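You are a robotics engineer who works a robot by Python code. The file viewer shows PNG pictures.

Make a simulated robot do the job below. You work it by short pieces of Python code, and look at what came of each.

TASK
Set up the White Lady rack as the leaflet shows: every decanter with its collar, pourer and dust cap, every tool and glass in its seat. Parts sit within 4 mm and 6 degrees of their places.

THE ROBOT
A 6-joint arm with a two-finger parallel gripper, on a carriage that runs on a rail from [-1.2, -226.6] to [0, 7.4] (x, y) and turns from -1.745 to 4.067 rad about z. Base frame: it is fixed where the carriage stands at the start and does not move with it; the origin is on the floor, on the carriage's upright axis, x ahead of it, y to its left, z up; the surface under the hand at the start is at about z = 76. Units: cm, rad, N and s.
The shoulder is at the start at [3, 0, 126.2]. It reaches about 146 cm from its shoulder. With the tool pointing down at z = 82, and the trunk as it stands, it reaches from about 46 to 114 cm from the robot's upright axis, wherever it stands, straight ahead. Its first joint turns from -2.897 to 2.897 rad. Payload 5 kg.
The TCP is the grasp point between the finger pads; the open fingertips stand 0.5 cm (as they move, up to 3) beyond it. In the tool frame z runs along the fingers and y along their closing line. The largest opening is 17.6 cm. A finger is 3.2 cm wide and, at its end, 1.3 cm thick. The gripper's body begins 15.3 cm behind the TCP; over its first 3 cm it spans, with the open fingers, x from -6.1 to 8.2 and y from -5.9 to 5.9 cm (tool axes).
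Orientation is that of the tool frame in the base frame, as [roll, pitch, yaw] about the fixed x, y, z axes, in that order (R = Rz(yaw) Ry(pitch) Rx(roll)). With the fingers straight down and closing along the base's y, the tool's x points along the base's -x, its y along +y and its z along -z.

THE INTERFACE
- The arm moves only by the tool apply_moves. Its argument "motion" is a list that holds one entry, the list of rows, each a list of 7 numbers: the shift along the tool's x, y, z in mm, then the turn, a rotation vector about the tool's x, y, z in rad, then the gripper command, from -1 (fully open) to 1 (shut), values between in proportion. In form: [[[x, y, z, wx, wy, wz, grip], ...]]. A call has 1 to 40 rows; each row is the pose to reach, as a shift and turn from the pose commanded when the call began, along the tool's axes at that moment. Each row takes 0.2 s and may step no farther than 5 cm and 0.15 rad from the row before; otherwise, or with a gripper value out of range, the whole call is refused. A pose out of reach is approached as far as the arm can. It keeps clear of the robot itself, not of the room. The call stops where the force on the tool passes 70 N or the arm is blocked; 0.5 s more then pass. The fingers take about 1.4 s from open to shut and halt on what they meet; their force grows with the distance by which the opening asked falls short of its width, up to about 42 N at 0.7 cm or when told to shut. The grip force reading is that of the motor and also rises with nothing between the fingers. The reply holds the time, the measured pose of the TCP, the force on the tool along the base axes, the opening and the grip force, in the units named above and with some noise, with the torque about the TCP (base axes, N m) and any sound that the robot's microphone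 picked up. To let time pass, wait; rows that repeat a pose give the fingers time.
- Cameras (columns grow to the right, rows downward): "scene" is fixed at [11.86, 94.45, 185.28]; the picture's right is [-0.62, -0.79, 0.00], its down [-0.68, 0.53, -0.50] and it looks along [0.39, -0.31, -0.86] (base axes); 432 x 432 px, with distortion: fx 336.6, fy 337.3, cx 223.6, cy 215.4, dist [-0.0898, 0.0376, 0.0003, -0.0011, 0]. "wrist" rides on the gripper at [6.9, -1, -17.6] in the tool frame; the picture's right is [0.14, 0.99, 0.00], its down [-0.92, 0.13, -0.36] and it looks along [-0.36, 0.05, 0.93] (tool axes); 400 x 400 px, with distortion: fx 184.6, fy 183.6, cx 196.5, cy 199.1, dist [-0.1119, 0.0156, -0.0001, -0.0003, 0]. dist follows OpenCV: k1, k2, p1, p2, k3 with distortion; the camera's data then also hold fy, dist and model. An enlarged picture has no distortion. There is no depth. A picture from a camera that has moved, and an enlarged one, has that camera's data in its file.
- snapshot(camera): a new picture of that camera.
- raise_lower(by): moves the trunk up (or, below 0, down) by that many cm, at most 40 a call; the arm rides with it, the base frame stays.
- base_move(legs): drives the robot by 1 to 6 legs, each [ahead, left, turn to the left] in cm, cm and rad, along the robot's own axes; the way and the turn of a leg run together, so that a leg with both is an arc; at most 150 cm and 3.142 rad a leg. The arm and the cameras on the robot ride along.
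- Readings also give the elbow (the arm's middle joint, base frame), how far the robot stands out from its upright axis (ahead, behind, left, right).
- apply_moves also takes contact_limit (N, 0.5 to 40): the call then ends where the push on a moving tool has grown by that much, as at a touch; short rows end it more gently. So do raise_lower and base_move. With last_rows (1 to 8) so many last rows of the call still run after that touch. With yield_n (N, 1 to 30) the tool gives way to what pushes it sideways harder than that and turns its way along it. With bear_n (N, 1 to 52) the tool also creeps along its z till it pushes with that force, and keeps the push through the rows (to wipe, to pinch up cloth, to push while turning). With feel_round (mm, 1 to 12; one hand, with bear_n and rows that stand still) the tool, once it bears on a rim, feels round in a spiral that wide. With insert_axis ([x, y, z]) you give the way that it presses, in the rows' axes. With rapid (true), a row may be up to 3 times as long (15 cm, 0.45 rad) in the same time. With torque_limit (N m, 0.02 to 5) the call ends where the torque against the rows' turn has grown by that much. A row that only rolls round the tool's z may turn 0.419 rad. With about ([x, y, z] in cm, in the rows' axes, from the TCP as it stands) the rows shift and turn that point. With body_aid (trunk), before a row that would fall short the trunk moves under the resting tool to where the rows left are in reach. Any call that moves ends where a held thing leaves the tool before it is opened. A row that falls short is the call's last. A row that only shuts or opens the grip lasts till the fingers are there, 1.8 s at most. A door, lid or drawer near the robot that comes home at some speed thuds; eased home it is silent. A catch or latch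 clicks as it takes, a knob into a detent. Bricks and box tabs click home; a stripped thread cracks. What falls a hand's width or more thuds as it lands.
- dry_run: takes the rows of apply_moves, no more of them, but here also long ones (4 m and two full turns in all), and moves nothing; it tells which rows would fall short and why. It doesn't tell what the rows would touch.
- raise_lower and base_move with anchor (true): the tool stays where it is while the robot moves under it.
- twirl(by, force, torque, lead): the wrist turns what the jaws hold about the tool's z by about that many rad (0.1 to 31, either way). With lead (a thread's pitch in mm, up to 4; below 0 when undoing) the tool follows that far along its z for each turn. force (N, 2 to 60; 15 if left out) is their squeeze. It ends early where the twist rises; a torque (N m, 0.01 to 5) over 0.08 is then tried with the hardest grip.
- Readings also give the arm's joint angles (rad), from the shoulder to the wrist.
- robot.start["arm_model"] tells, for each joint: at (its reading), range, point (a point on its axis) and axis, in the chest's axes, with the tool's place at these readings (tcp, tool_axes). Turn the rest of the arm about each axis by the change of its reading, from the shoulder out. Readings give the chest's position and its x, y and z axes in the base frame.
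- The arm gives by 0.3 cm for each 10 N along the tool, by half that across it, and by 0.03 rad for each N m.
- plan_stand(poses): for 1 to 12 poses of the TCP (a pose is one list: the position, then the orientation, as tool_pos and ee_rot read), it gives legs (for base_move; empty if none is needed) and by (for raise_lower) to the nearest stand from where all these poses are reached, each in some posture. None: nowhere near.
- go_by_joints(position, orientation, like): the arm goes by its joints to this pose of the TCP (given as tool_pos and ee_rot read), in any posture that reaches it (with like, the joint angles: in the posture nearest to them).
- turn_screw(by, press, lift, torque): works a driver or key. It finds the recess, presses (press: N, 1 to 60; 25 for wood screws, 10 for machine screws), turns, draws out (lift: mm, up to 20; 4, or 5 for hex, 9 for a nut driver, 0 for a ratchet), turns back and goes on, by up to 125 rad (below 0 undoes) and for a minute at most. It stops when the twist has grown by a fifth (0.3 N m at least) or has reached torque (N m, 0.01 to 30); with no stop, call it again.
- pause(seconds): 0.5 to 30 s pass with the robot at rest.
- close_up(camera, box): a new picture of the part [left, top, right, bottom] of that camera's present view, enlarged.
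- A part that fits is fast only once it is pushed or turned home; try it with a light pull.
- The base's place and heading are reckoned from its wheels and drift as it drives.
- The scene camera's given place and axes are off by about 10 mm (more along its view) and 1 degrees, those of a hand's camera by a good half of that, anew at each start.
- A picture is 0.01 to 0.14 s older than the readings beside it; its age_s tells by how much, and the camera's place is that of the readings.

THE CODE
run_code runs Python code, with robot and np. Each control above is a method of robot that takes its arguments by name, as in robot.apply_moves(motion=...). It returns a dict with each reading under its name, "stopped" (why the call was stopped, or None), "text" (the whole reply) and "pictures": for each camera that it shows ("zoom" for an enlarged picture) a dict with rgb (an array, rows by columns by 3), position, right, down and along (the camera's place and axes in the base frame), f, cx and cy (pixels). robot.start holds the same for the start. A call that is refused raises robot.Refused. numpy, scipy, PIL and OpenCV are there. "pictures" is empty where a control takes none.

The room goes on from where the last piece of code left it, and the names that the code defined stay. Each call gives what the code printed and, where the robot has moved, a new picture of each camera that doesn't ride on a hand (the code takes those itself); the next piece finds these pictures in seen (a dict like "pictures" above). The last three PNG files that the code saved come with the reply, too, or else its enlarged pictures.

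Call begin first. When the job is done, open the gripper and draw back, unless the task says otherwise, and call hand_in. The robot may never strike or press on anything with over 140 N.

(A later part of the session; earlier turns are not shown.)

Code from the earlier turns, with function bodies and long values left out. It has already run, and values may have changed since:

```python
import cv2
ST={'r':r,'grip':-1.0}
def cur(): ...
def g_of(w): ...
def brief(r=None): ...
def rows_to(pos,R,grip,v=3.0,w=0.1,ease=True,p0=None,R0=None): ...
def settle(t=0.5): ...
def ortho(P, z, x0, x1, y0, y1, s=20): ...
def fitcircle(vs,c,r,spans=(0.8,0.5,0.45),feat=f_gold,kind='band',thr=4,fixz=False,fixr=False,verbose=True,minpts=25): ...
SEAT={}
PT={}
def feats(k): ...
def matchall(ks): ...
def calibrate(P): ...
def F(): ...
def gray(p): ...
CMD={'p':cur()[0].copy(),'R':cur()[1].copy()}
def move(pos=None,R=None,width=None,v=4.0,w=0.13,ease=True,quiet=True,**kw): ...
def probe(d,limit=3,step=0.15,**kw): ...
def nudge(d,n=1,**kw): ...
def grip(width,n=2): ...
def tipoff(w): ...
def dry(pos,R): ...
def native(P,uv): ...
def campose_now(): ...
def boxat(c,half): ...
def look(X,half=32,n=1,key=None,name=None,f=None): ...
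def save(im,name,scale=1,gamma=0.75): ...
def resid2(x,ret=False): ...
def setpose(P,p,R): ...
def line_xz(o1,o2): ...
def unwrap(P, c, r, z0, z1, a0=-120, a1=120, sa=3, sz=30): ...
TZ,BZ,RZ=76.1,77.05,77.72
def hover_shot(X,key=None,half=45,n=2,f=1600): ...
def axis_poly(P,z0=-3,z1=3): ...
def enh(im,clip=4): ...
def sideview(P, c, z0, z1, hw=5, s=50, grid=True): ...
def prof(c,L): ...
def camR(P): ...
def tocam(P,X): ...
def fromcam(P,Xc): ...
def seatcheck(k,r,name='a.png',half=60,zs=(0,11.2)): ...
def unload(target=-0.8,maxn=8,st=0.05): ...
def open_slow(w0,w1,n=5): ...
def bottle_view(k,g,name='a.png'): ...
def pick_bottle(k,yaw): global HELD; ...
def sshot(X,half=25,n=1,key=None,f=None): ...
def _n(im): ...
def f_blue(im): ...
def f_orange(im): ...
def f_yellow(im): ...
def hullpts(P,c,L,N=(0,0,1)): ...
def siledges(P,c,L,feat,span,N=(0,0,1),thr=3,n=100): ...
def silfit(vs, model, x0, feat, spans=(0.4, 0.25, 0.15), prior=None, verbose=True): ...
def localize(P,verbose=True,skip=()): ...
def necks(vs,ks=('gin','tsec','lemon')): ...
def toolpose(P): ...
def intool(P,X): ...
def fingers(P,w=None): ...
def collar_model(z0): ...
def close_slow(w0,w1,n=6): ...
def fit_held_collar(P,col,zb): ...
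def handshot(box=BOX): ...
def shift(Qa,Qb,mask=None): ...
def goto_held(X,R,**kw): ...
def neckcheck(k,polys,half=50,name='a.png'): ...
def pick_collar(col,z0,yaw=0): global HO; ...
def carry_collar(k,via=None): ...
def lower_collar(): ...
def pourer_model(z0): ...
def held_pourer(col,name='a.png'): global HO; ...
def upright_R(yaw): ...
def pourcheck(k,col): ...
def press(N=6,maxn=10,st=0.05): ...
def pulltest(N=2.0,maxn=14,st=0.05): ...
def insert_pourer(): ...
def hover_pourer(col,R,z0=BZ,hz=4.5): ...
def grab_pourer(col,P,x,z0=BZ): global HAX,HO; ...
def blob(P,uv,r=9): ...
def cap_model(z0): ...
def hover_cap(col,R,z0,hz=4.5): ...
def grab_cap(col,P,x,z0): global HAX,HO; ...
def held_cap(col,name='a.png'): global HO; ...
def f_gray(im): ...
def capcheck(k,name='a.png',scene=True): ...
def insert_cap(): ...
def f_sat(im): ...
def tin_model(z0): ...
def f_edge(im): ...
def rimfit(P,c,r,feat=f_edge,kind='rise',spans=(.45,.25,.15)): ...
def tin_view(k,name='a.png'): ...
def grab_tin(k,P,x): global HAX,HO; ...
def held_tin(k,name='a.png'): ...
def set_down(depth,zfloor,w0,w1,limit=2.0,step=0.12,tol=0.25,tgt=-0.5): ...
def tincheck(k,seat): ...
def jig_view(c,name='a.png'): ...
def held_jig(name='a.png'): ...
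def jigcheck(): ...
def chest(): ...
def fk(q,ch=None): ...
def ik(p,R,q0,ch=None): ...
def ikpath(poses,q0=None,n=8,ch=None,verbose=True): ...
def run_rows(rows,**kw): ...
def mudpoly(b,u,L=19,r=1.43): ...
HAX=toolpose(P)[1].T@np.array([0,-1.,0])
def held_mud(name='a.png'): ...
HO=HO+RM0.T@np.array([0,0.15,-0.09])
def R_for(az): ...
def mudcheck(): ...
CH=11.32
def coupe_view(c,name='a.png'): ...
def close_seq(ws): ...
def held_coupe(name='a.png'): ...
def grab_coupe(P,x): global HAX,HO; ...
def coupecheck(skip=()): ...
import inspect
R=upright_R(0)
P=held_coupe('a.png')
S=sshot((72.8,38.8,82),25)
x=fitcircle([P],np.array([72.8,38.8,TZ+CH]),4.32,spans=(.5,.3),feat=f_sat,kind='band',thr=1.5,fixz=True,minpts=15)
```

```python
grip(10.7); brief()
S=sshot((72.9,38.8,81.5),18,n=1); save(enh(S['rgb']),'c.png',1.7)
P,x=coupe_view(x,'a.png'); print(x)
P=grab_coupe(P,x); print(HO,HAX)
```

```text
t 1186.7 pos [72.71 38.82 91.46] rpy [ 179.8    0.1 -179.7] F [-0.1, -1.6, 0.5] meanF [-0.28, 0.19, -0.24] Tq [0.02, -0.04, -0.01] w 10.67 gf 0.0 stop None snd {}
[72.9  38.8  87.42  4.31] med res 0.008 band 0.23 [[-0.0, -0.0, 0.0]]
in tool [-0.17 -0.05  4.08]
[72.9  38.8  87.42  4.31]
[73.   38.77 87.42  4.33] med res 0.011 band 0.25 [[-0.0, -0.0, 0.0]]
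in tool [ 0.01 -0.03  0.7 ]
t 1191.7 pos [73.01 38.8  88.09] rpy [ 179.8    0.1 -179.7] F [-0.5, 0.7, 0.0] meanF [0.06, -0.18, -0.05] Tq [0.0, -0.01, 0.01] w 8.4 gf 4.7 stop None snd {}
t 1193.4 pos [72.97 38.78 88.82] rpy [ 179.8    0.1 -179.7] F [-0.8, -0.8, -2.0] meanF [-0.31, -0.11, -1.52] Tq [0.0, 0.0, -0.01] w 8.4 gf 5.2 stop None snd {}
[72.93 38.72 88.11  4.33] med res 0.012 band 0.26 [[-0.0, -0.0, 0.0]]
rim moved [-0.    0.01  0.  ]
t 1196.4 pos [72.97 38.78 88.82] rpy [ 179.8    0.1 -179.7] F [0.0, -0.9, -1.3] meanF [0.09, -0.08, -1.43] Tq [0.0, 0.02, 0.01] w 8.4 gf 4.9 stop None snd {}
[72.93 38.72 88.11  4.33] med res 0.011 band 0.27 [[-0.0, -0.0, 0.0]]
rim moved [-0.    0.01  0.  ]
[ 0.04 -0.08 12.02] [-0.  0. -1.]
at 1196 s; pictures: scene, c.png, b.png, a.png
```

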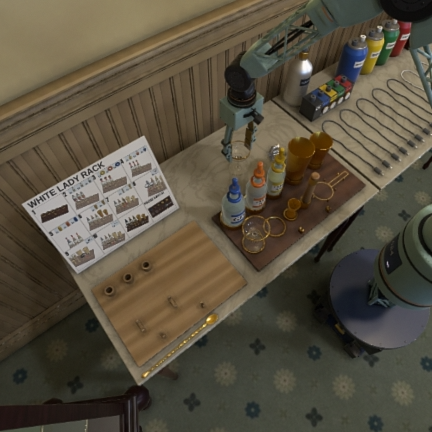

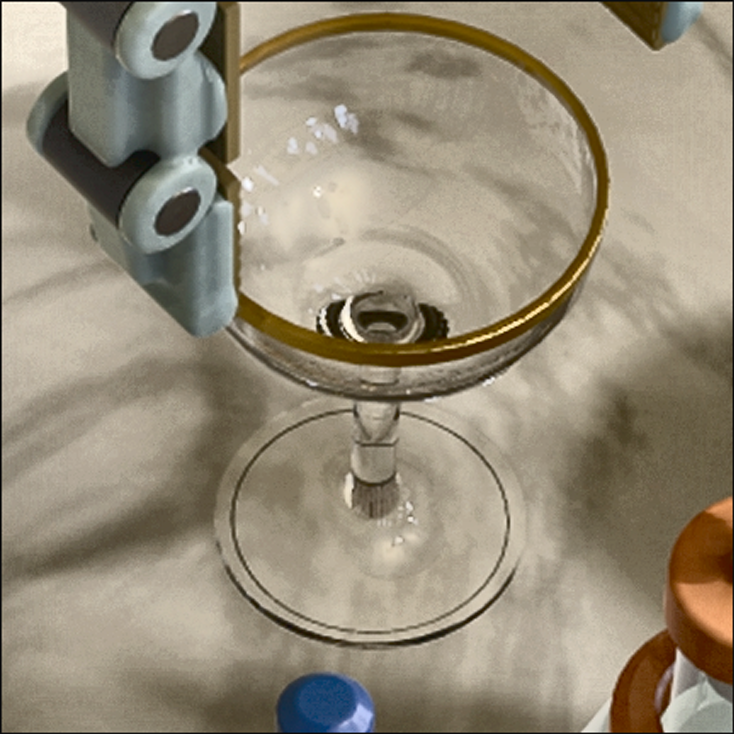

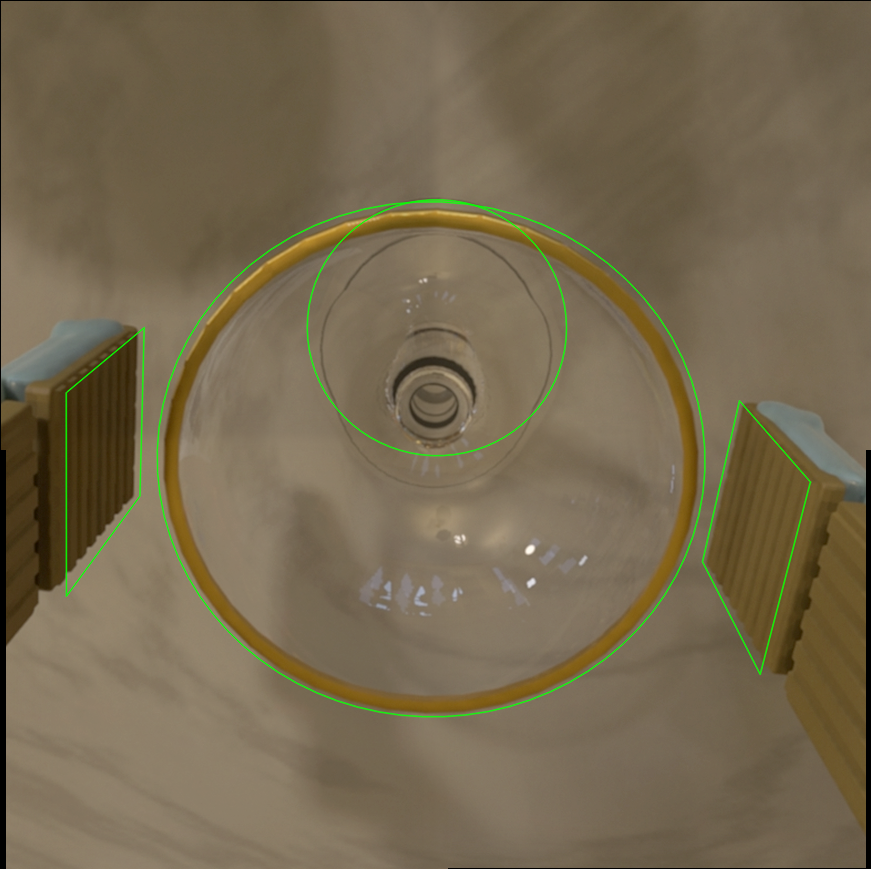

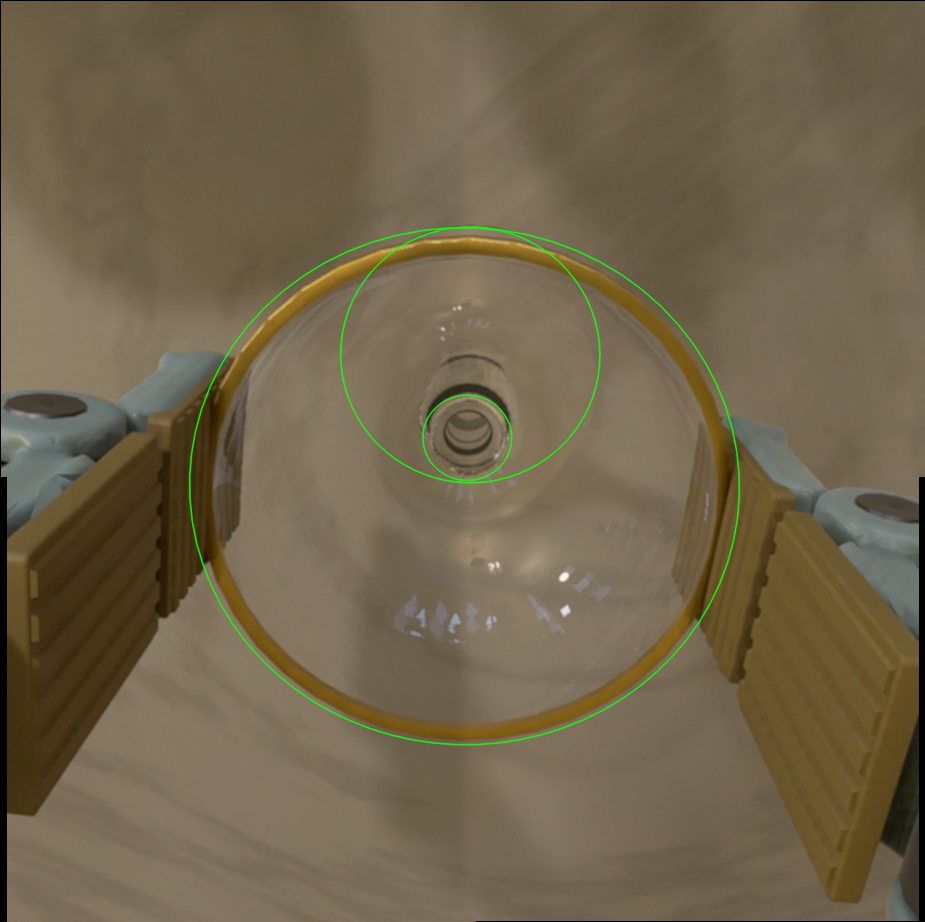

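```python
close_seq([7.95]); brief()
for d in [(0,0,.5),(0,0,-.7),(0.8,0,0.6),(-1.6,0,0),(0.8,1,-.5),(0,-1,.4)]:
    nudge(d,2); brief(); assert not ST['stop']
settle(3); brief()
P=held_coupe('a.png')
```

```text
t 1197.6 pos [72.98 38.78 88.81] rpy [ 179.8    0.1 -179.7] F [-0.6, -0.4, 0.1] meanF [0.24, 0.19, 0.26] Tq [0.01, 0.01, -0.03] w 8.4 gf 22.4 stop None snd {}
t 1199.0 pos [72.86 38.66 89.3 ] rpy [ 179.8    0.1 -179.7] F [-0.8, -0.9, -2.3] meanF [-0.21, -0.05, -1.51] Tq [0.02, -0.04, 0.0] w 8.4 gf 22.0 stop None snd {}
t 1200.1 pos [72.91 38.77 88.69] rpy [ 179.8    0.1 -179.7] F [1.4, 0.5, -2.1] meanF [-0.4, -0.26, -1.62] Tq [-0.01, -0.04, -0.01] w 8.4 gf 22.5 stop None snd {}
t 1201.4 pos [73.8  38.72 89.13] rpy [ 179.8    0.1 -179.7] F [0.8, 0.4, -1.5] meanF [-0.12, -0.43, -1.01] Tq [-0.01, -0.02, 0.02] w 8.4 gf 22.3 stop None snd {}
t 1202.7 pos [72.11 38.63 89.2 ] rpy [ 179.9    0.1 -179.8] F [0.1, 0.0, -1.1] meanF [0.31, -0.3, -1.29] Tq [-0.01, -0.01, 0.02] w 8.4 gf 22.8 stop None snd {}
t 1203.9 pos [73.   39.77 88.73] rpy [ 179.9    0.1 -179.8] F [0.5, 0.1, -0.6] meanF [0.02, 0.14, -1.21] Tq [-0.01, -0.01, 0.02] w 8.4 gf 22.4 stop None snd {}
t 1205.3 pos [72.98 38.75 89.2 ] rpy [ 179.9    0.1 -179.8] F [0.6, -0.2, -1.7] meanF [0.07, -0.13, -1.39] Tq [0.01, 0.0, 0.0] w 8.4 gf 22.8 stop None snd {}
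t 1208.3 pos [72.98 38.75 89.2 ] rpy [ 179.9    0.1 -179.8] F [0.0, 0.0, -2.0] meanF [0.12, 0.0, -1.36] Tq [0.03, 0.03, 0.01] w 8.4 gf 22.8 stop None snd {}
[72.92 38.76 88.49  4.32] med res 0.013 band 0.27 [[-0.0, -0.0, 0.0]]
rim moved [-0.    0.01  0.  ]
at 1208 s; pictures: scene, a.png
```

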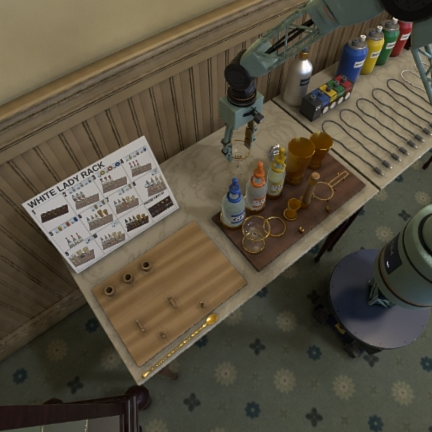

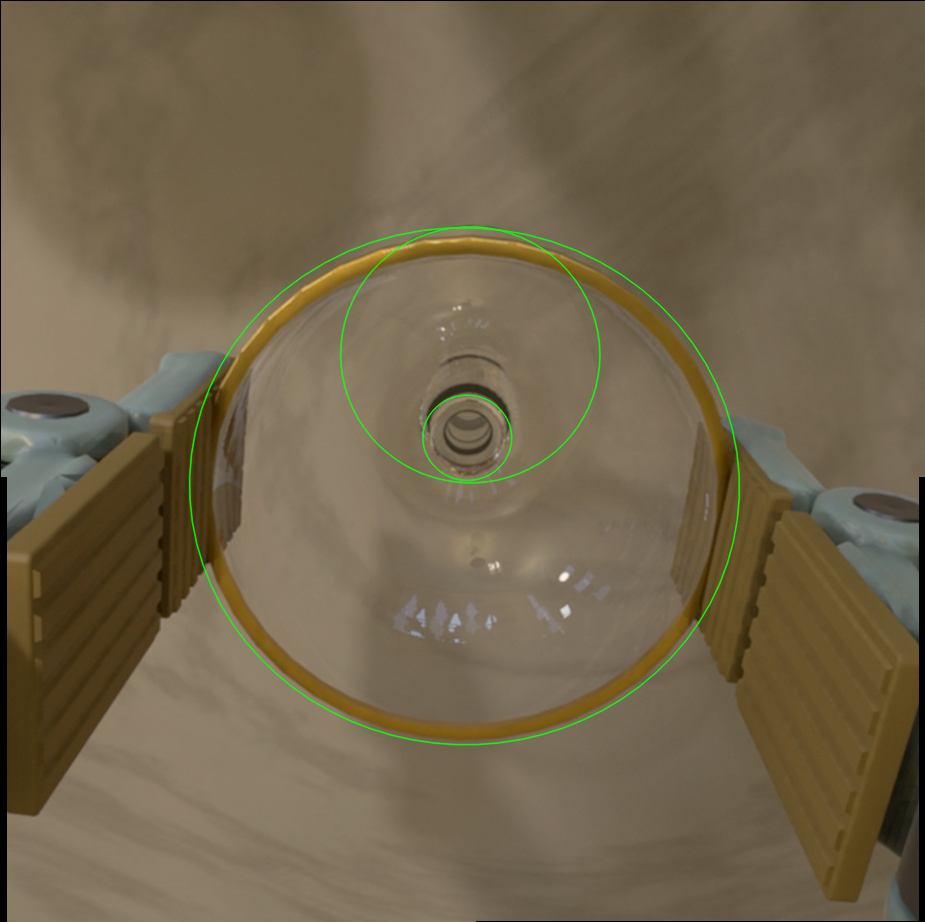

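```python
S=sshot((50,48,RZ),90,n=3,key='sc')
o=ortho(S,RZ,28,80,0,85,11)
o=o if isinstance(o,np.ndarray) else o['rgb']
o=np.ascontiguousarray(enh(o))
for x_ in range(30,81,5):
    cv2.line(o,(0,int((80-x_)*11)),(o.shape[1],int((80-x_)*11)),(0,255,255),1); cv2.putText(o,str(x_),(2,int((80-x_)*11)-2),0,.4,(255,255,0))
for y_ in range(0,86,5):
    cv2.line(o,(int((85-y_)*11),0),(int((85-y_)*11),o.shape[0]),(0,255,255),1); cv2.putText(o,str(y_),(int((85-y_)*11)+2,12),0,.4,(255,255,0))
save(o,'a.png',1.2)
print(PT)
```

```text
{'board BR': array([64.7 , 66.13, 77.  ]), 'board FR': array([34.97, 66.32, 76.99]), 'board FL': array([ 35.27, 108.03,  77.15]), 'ospout': array([44.97, 78.31, 83.97]), 'bspout': array([51.04, 69.58, 83.95]), 'yspout': array([ 63.47, 107.24,  84.23]), 'ycap': array([39.45, 74.93, 79.43]), 'ocap': array([ 55.88, 107.13,  79.11]), 'bcap': array([72.08, 63.83, 78.39]), 'ycol': array([58.11, 68.09, 78.05]), 'ocol': array([67.27, 74.69, 77.29]), 'bcol': array([64.2 , 83.28, 78.02]), 'jig': array([50.07, 63.09, 84.01]), 'sock1': array([59.93, 89.04, 79.44]), 'spoon end': array([ 31.86, 109.44,  76.11]), 'spoon tip': array([33.  , 80.46, 76.86]), 'spoon neck': array([32.91, 84.39, 76.78]), 'leaflet BR': array([72.58, 67.06, 76.66]), 'leaflet BL': array([ 72.86, 108.89,  76.81]), 'table FL': array([ 31.15, 110.98,  75.9 ]), 'gin top': array([84.89, 47.23, 95.04]), 'tsec top': array([82.06, 58.64, 95.07]), 'lemon top': array([84.81, 36.69, 95.09]), 'cp1': array([68.24, 54.9 , 87.05]), 'cp2': array([72.67, 38.66, 86.98]), 'tinL': array([86.7 , 22.43, 93.69]), 'tinS': array([81.61, 10.5 , 89.36]), 'leaf top': array([93.92, 72.1 , 95.8 ])}
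at 1208 s; pictures: a.png
```

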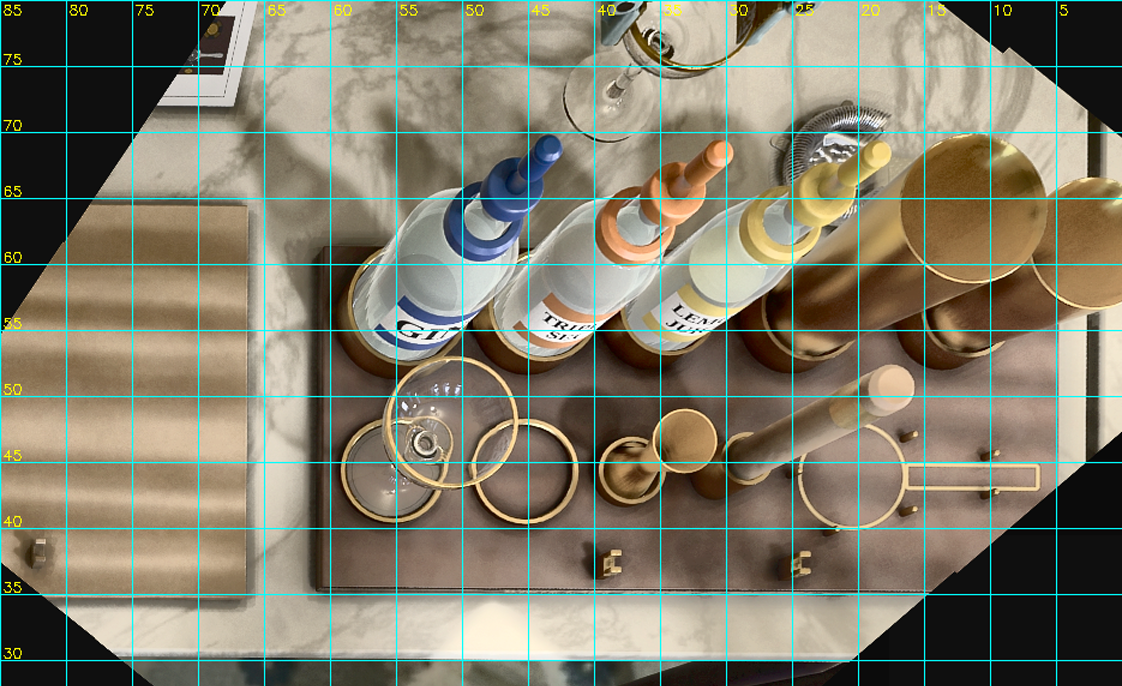

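```python
R=upright_R(0)
for X in [(69.5,50,77.2),(68.4,57,77.2),(68.2,59,78.2),(66.5,71.5,78.2),(44.2,71.5,78.2)]:
    goto_held(X,R,v=1.2,contact_limit=6); print(ST['stop']); brief(); assert not ST['stop']
P=held_coupe('a.png')
```

```text
None
t 1214.3 pos [69.55 49.99 89.29] rpy [ 179.9    0.1 -179.8] F [-1.2, 0.8, -1.2] meanF [0.43, 0.21, -1.43] Tq [0.03, -0.01, 0.0] w 8.4 gf 22.5 stop None snd {}
None
t 1218.4 pos [68.33 56.98 89.21] rpy [ 179.9    0.1 -179.8] F [0.0, -0.2, -1.6] meanF [-0.09, -0.24, -1.13] Tq [0.04, 0.01, -0.01] w 8.4 gf 22.6 stop None snd {}
None
t 1220.3 pos [68.13 59.01 90.25] rpy [ 179.9    0.1 -179.8] F [0.4, 0.2, -1.3] meanF [0.0, -0.02, -1.38] Tq [0.0, -0.02, 0.01] w 8.4 gf 23.1 stop None snd {}
None
t 1226.5 pos [66.53 71.41 90.3 ] rpy [ 179.5    0.4 -179.9] F [0.0, -0.5, -0.9] meanF [-0.02, 0.09, -1.26] Tq [0.0, 0.0, 0.02] w 8.4 gf 22.4 stop None snd {}
None
t 1236.9 pos [44.22 71.72 90.26] rpy [ 180.     0.1 -179.9] F [0.8, -0.1, -1.6] meanF [-0.2, -0.37, -2.02] Tq [0.01, 0.02, 0.0] w 8.4 gf 22.6 stop None snd {}
[44.18 71.69 89.59  4.32] med res 0.012 band 0.22 [[-0.0, 0.0, 0.0]]
rim moved [0.01 0.01 0.  ]
at 1237 s; pictures: scene, a.png
```

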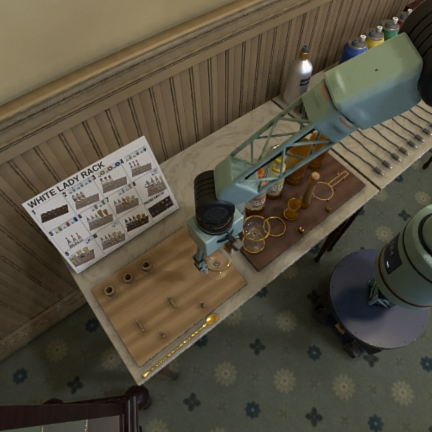

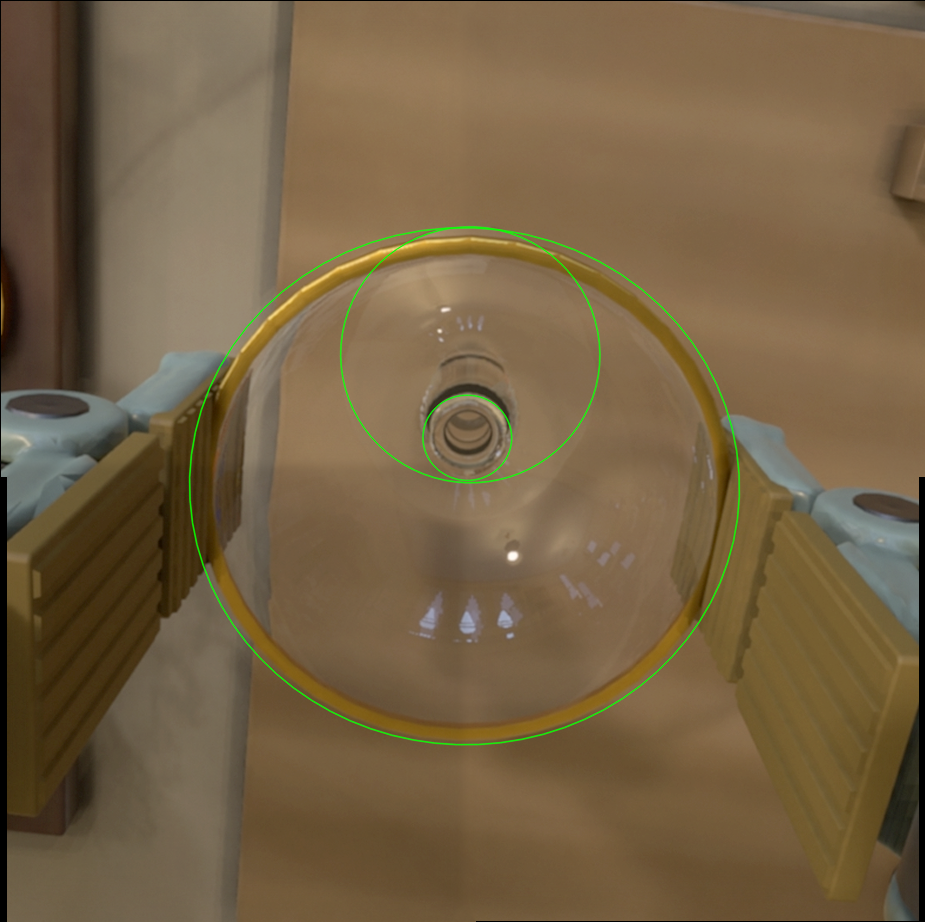

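```python
R=upright_R(52)
goto_held((44.2,71.5,78.2),R,w=0.09); brief()
for z in (79.3,80.6):
    goto_held((44.2,71.5,z),R,v=0.6); brief()
settle(2)
P=held_coupe('a.png')
```

```text
t 1240.8 pos [44.37 71.43 90.08] rpy [ 179.7    0.2 -128.5] F [-0.5, -0.4, -1.7] meanF [0.05, -0.14, -1.38] Tq [0.0, 0.01, -0.02] w 8.4 gf 22.6 stop None snd {}
t 1242.2 pos [44.16 71.5  91.32] rpy [ 179.7    0.2 -128.5] F [0.7, 0.0, -1.9] meanF [0.12, 0.15, -1.59] Tq [0.0, 0.0, -0.01] w 8.4 gf 22.1 stop None snd {}
t 1243.8 pos [44.19 71.52 92.44] rpy [ 179.7    0.2 -128.5] F [-0.4, 0.0, -0.6] meanF [0.09, 0.01, -1.15] Tq [0.03, -0.03, 0.0] w 8.4 gf 23.2 stop None snd {}
[44.19 71.54 91.8   4.32] med res 0.012 band 0.22 [[0.0, -0.0, -0.0]]
rim moved [0.   0.02 0.  ]
at 1246 s; pictures: scene, a.png
```

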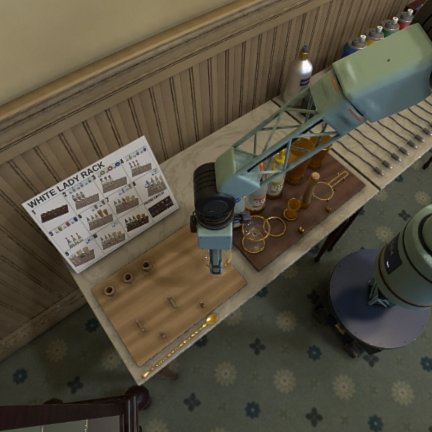

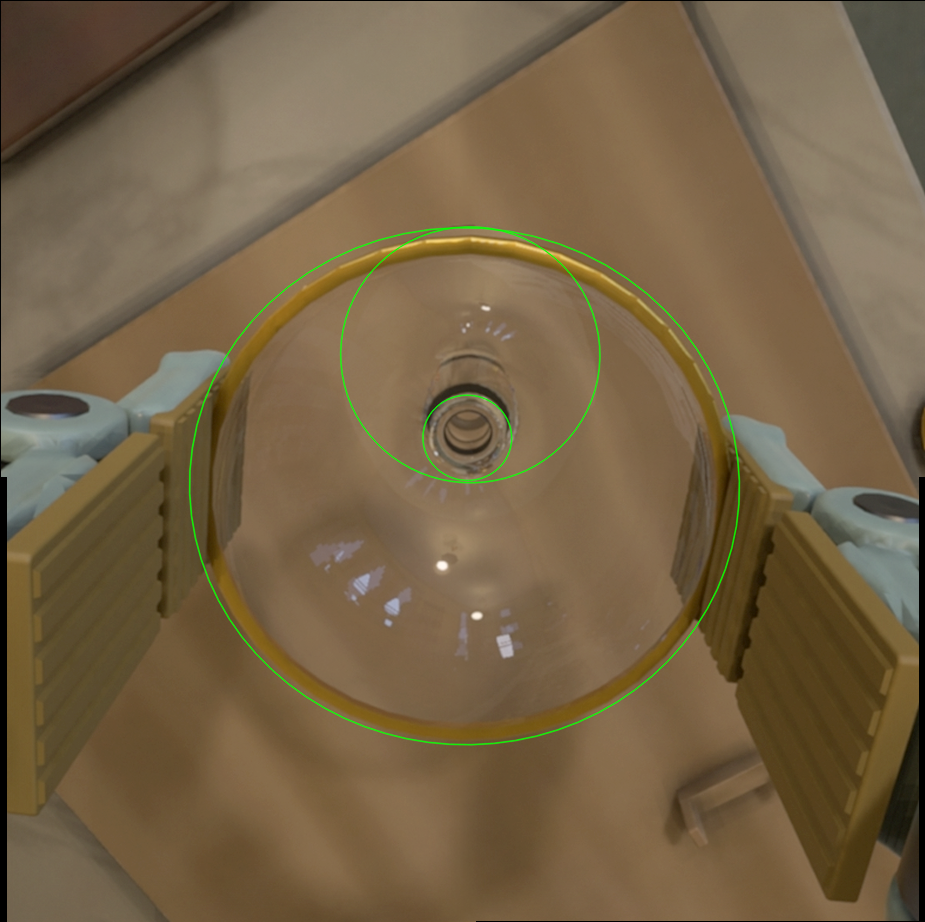

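```python
s_=SEAT['cp2']
goto_held((43.8,69,90.6),R,v=2.2)
goto_held((44.0,45.25,90.6),R,v=2.5)
goto_held((44.05,45.3,82.5),R,v=1.5); brief()
goto_held((44.15,45.4,79.0),R,v=0.8,contact_limit=3); print(ST['stop']); brief()
P,d=coupecheck(skip=('cp1','cp2'))
```

```text
t 1254.9 pos [43.9  45.44 94.55] rpy [ 179.9    0.1 -127.8] F [0.0, -0.3, -0.8] meanF [0.01, -0.07, -1.6] Tq [0.03, -0.01, -0.01] w 8.4 gf 22.2 stop None snd {}
None
t 1257.4 pos [44.08 45.59 91.06] rpy [-180.     0.1 -127.8] F [-0.1, 0.3, -1.2] meanF [-0.08, -0.06, -1.2] Tq [-0.01, -0.03, 0.02] w 8.4 gf 22.8 stop None snd {}
localize [0. 0. 0.] [0. 0. 0.] {}
held bottom [44.15 45.55 79.09] axis [-0.  0.  1.] corr [ 0.04 -0.1 ]
at 1257 s; pictures: scene, a.png, b.png
```

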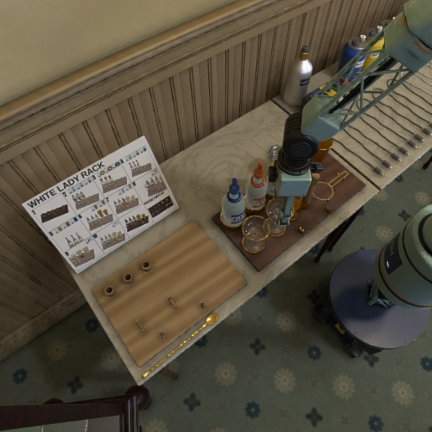

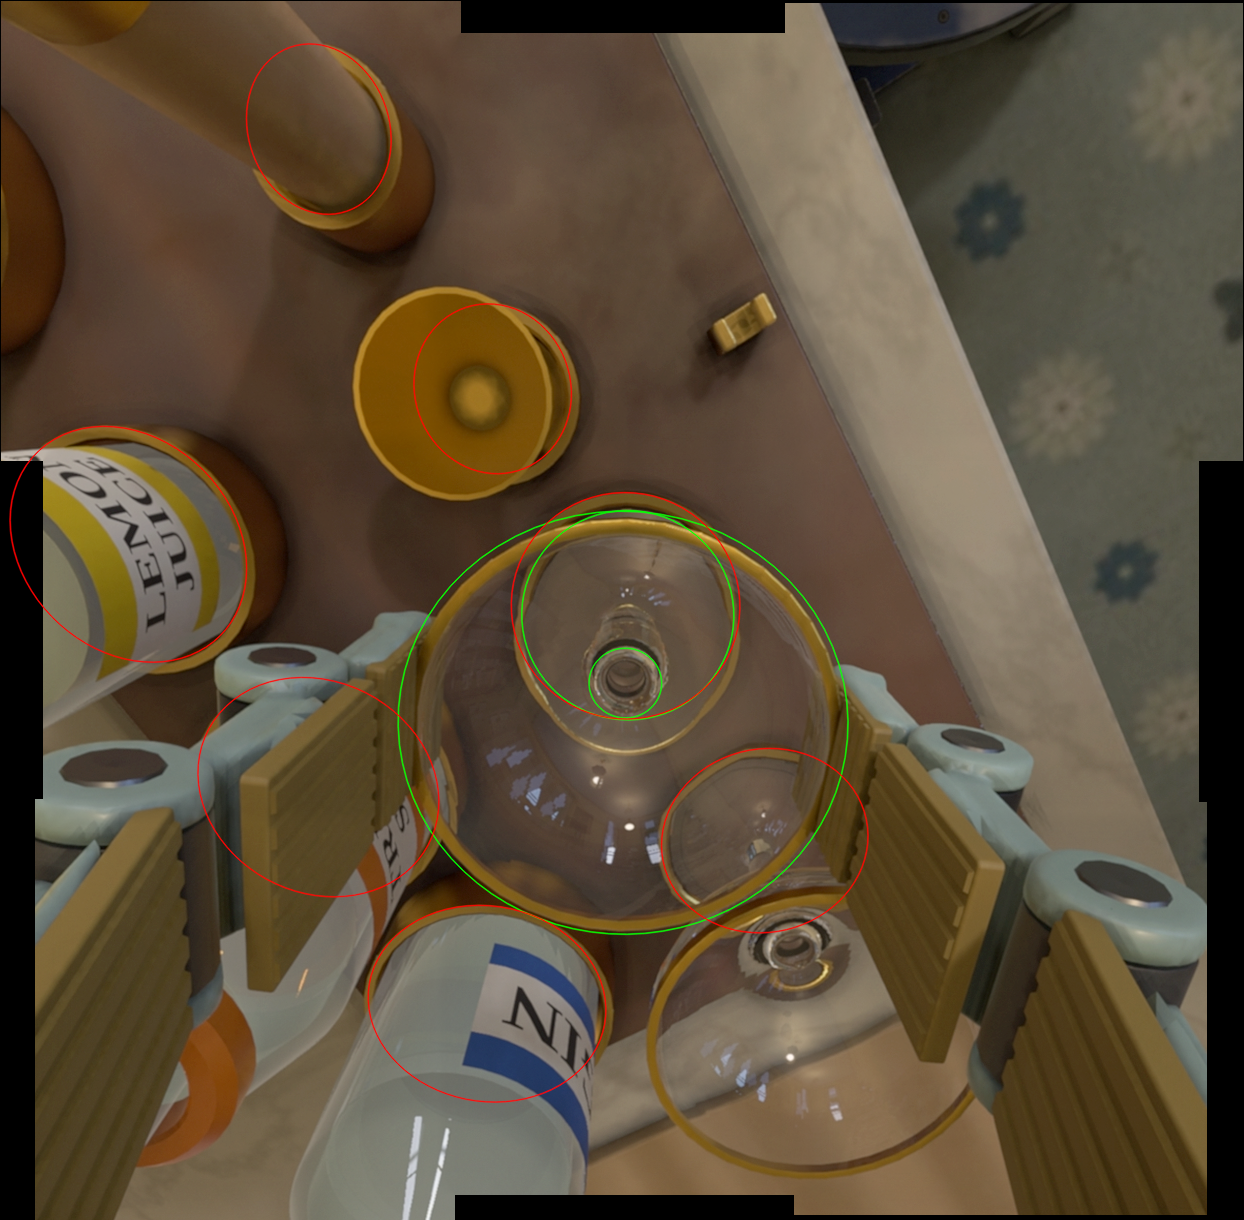

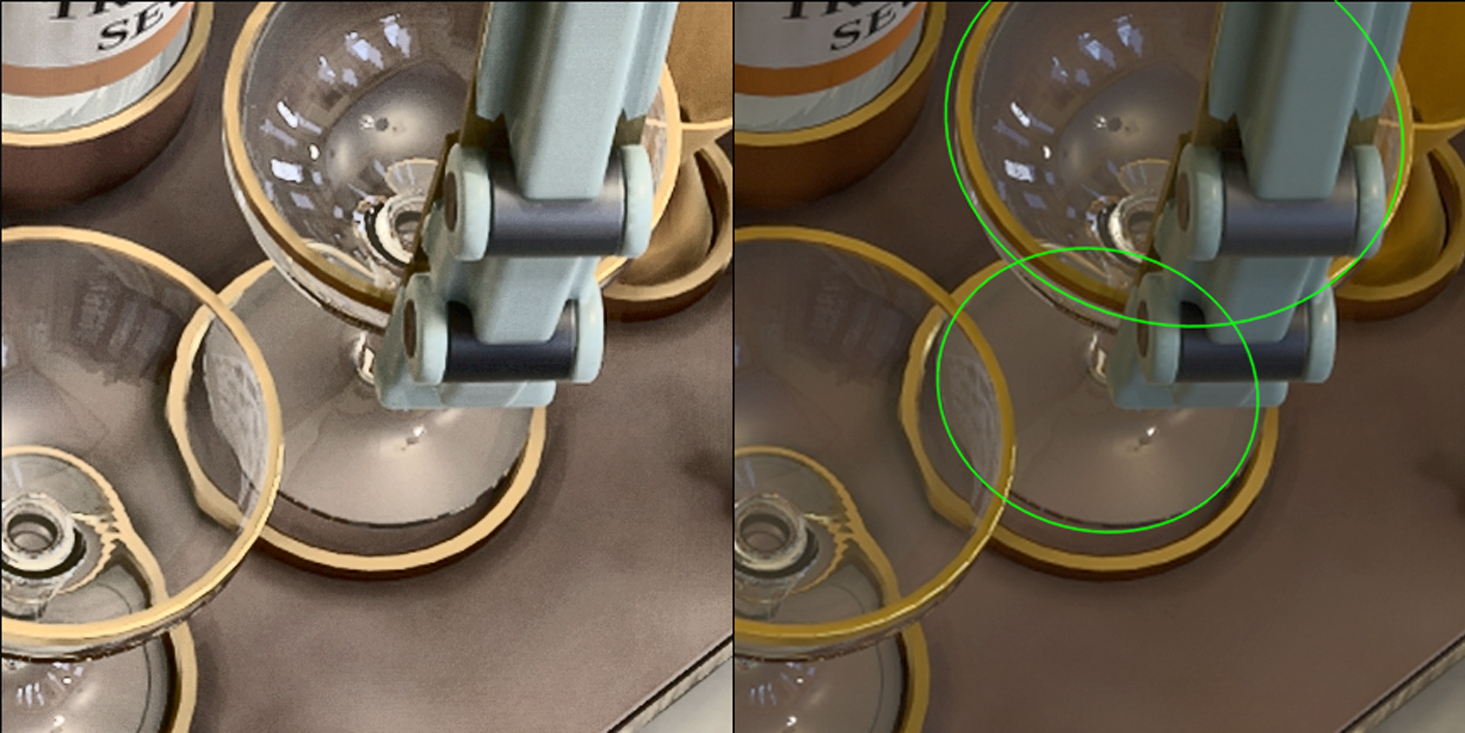

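```python
probe((0,0,-0.65),1.5,0.1); print(ST['stop']); brief()
def footview(name='b.png'):
    S=sshot(s_[:3]+[0,0,0],13,key='hs'); p,R_=cur(); h=p+R_@HO; print('foot',h)
    o=ortho(S,78.35,s_[0]-5,s_[0]+5,s_[1]-5,s_[1]+5,70); o=o if isinstance(o,np.ndarray) else o['rgb']
    o=np.ascontiguousarray(enh(o)); o2=o.copy()
    for r_,c_ in((3.4,(0,255,0)),(3.58,(255,0,0)),(3.98,(255,0,0))): cv2.circle(o2,(350,350),int(r_*70),c_,1)
    save(np.hstack([o,o2]),name)
footview()
```

```text
None
t 1259.6 pos [44.18 45.36 90.27] rpy [-180.     0.1 -127.8] F [-1.1, 0.1, -1.7] meanF [-0.17, -0.05, -1.55] Tq [0.0, -0.04, -0.03] w 8.4 gf 22.7 stop None snd {}
foot [44.23 45.29 78.25]
at 1260 s; pictures: scene, b.png
```

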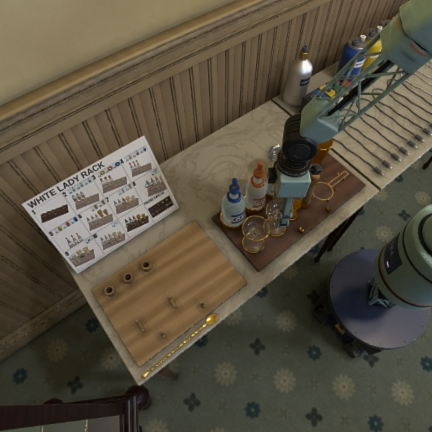

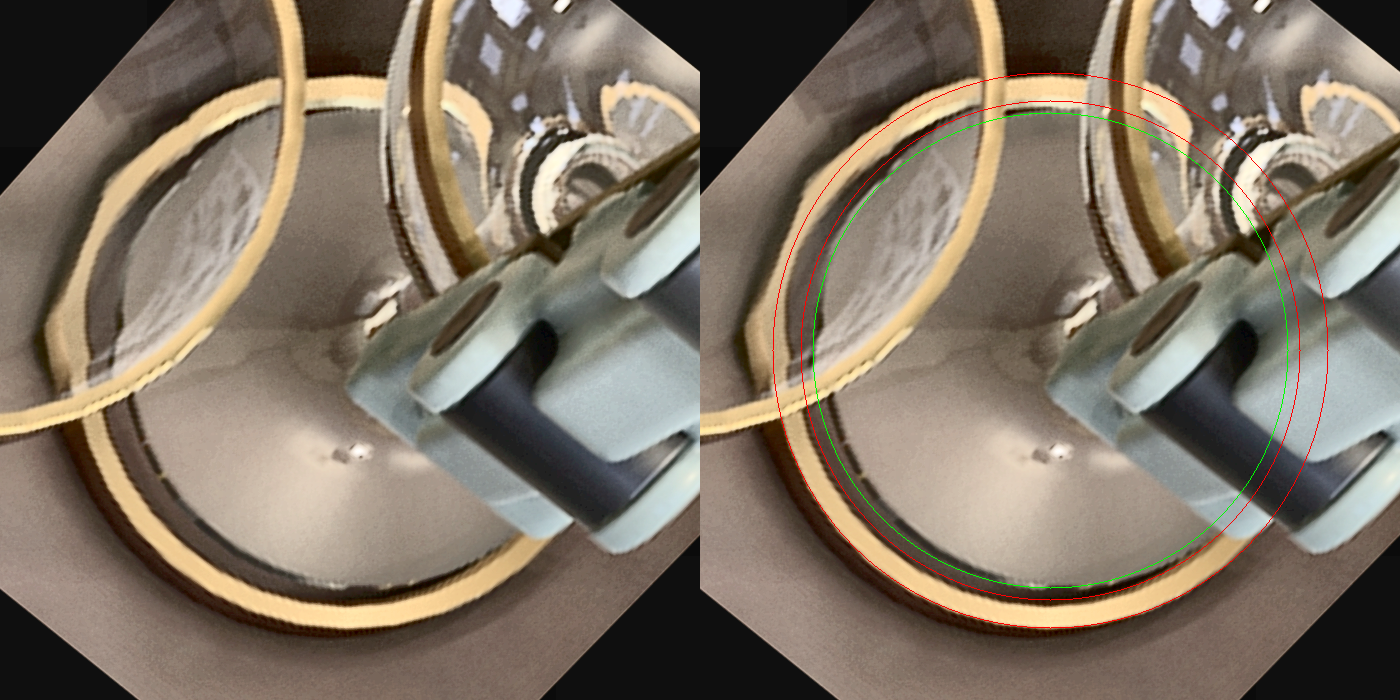

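```python
nudge((-0.04,0.25,0),2); brief(); footview()
```

```text
t 1260.9 pos [44.09 45.67 90.42] rpy [ 179.9    0.1 -127.8] F [0.7, 0.0, -1.3] meanF [0.11, -0.09, -1.26] Tq [0.02, 0.03, 0.02] w 8.4 gf 22.4 stop None snd {}
foot [44.12 45.62 78.4 ]
at 1261 s; pictures: scene, b.png
```

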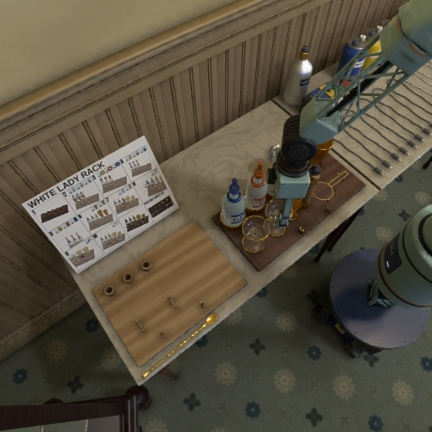

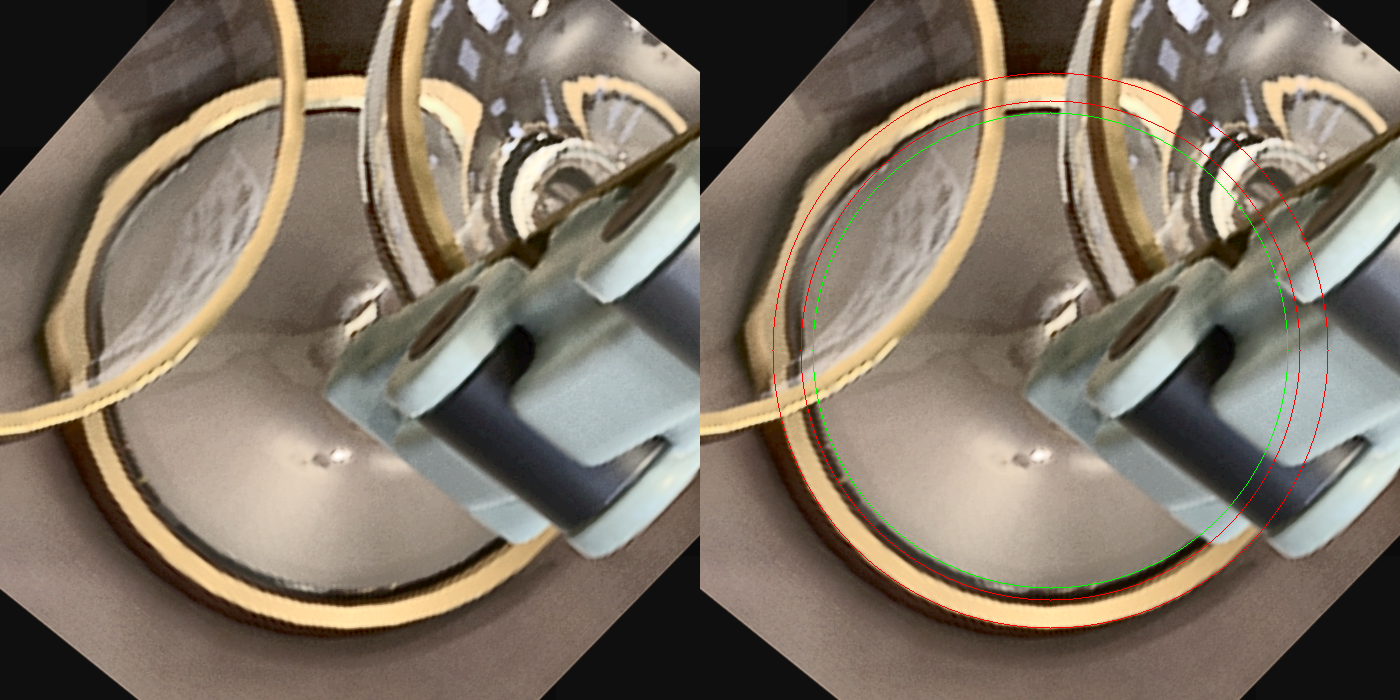

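```python
probe((0,0,-1.2),1.5,0.06); print(ST['stop']); brief(); footview()
```

```text
stopped in row 5: the force on the tool changed by as much as was asked; the commanded pose now lies on the row's line, as far along as the tool got
t 1262.8 pos [44.16 45.67 90.11] rpy [-180.     0.1 -127.8] F [-0.3, 0.2, -1.6] meanF [0.44, -0.35, -1.09] Tq [0.0, -0.03, 0.01] w 8.4 gf 22.1 stop None snd {}
foot [44.21 45.6  78.09]
at 1263 s; pictures: scene, b.png
```

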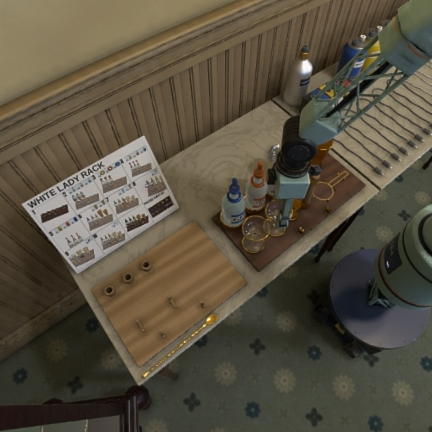

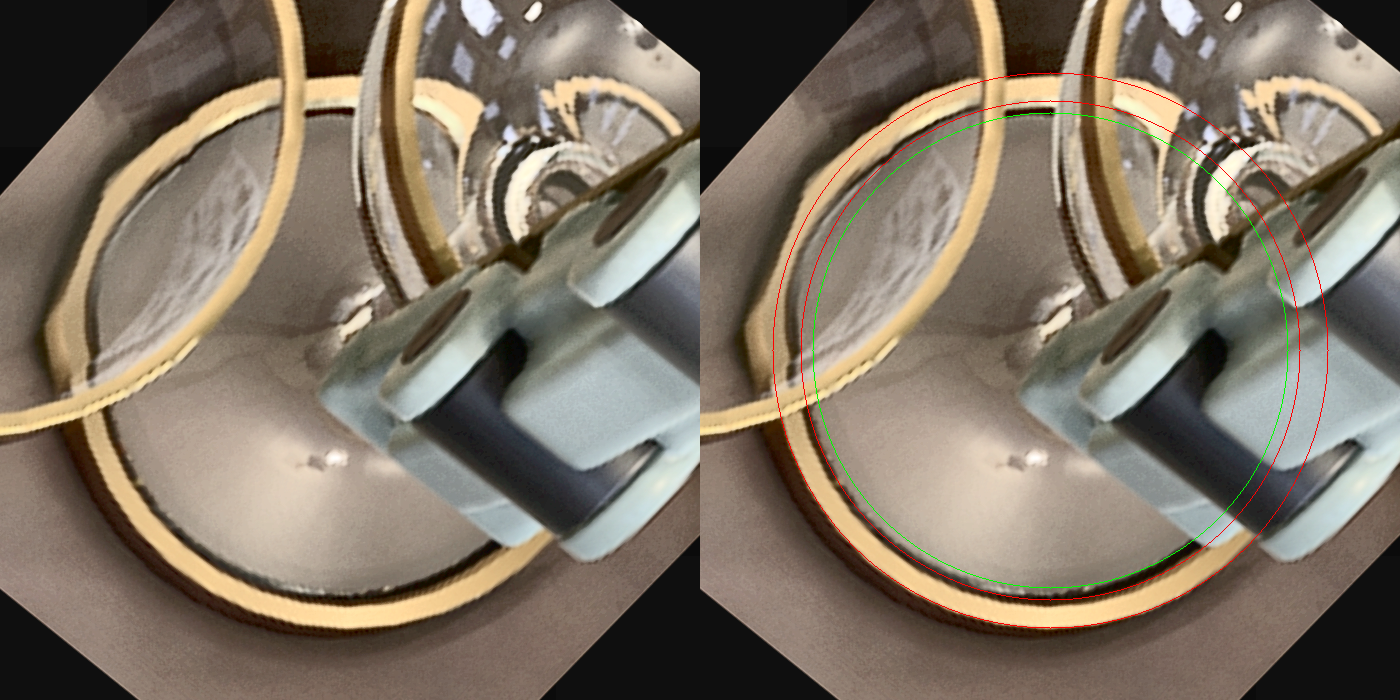

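```python
nudge((0,-0.06,0)); brief()
probe((0,0,-0.8),2.0,0.06); print(ST['stop']); brief(); footview()
```

```text
t 1264.0 pos [44.14 45.61 90.07] rpy [ 179.8    0.2 -127.8] F [0.6, -1.7, 0.6] meanF [0.25, -0.65, -1.7] Tq [-0.35, -1.1, 0.0] w 8.4 gf 22.3 stop None snd {}
stopped in row 3: the force on the tool changed by as much as was asked; the commanded pose now lies on the row's line, as far along as the tool got
t 1265.7 pos [44.17 45.59 90.06] rpy [ 179.7    0.1 -127.9] F [0.1, -0.4, -0.8] meanF [0.13, -0.1, -1.05] Tq [0.03, -0.01, -0.01] w 8.4 gf 23.1 stop None snd {}
foot [44.17 45.58 78.04]
at 1266 s; pictures: scene, b.png
```

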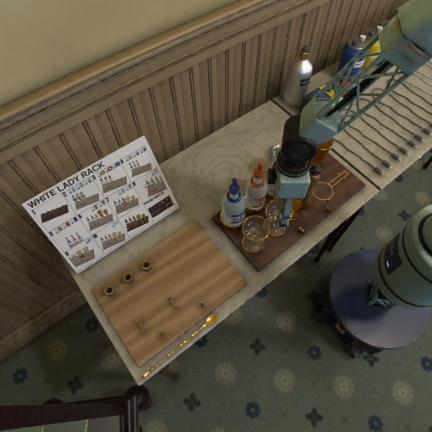

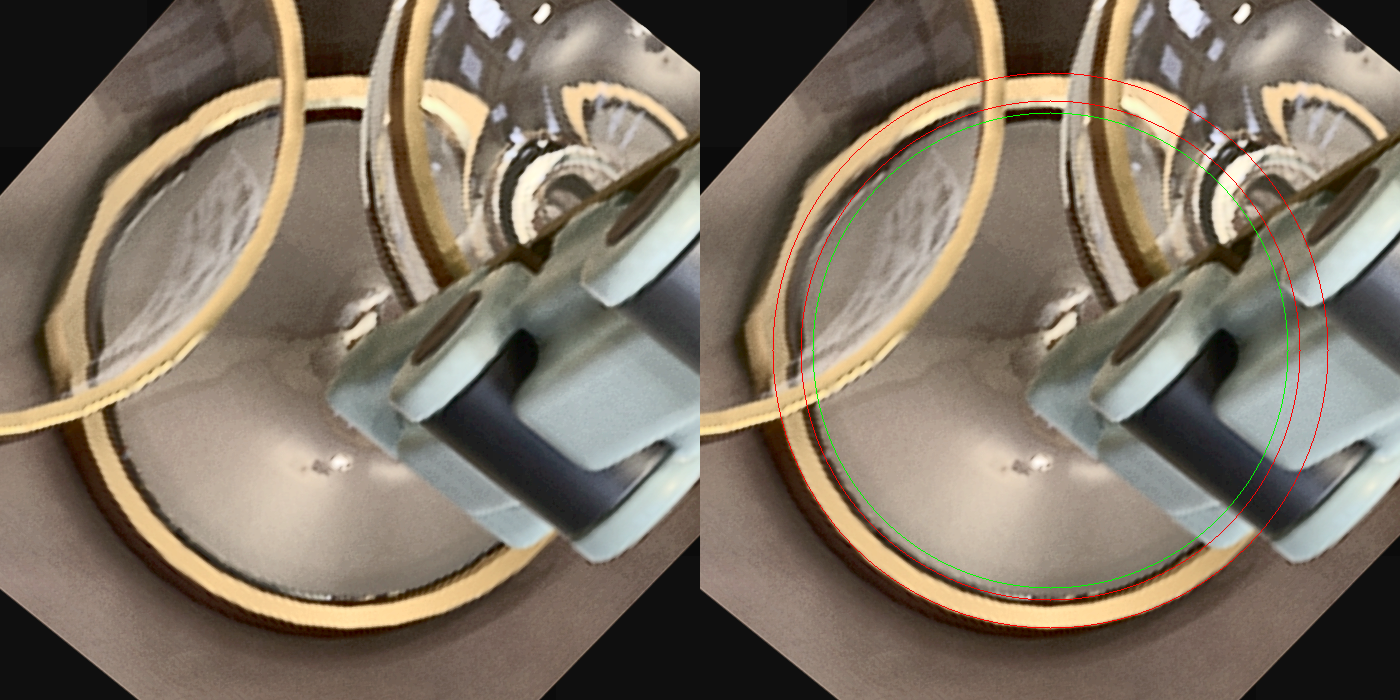

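```python
settle(1.5); brief()
P=held_coupe('a.png')
S=sshot((44.2,50.4,86),24,n=2,key='hs2')
x1=fitcircle([S],np.array([44.27,55.44,89.05]),4.32,spans=(.4,.25),feat=f_sat,kind='band',thr=1.5,fixz=True,minpts=15)
x2=fitcircle([S],np.array([44.19,45.45,89.3]),4.32,spans=(.4,.25),feat=f_sat,kind='band',thr=1.5,fixz=True,minpts=15)
save(enh(S['rgb']),'b.png')
```

```text
t 1267.2 pos [44.18 45.59 90.06] rpy [ 179.7    0.1 -127.9] F [0.2, -0.6, -1.9] meanF [0.28, -0.32, -1.39] Tq [0.03, 0.0, -0.03] w 8.4 gf 22.6 stop None snd {}
[44.16 45.57 89.4   4.33] med res 0.018 band 0.27 [[0.0, -0.0, 0.0]]
rim moved [0.01 0.   0.  ]
[44.34 55.38 89.05  4.31] med res 0.016 band 0.31 [[0.0, -0.01, -0.0]]
[44.13 45.39 89.3   4.33] med res 0.015 band 0.3 [[-0.0, 0.0, 0.0]]
at 1267 s; pictures: scene, a.png, b.png
```

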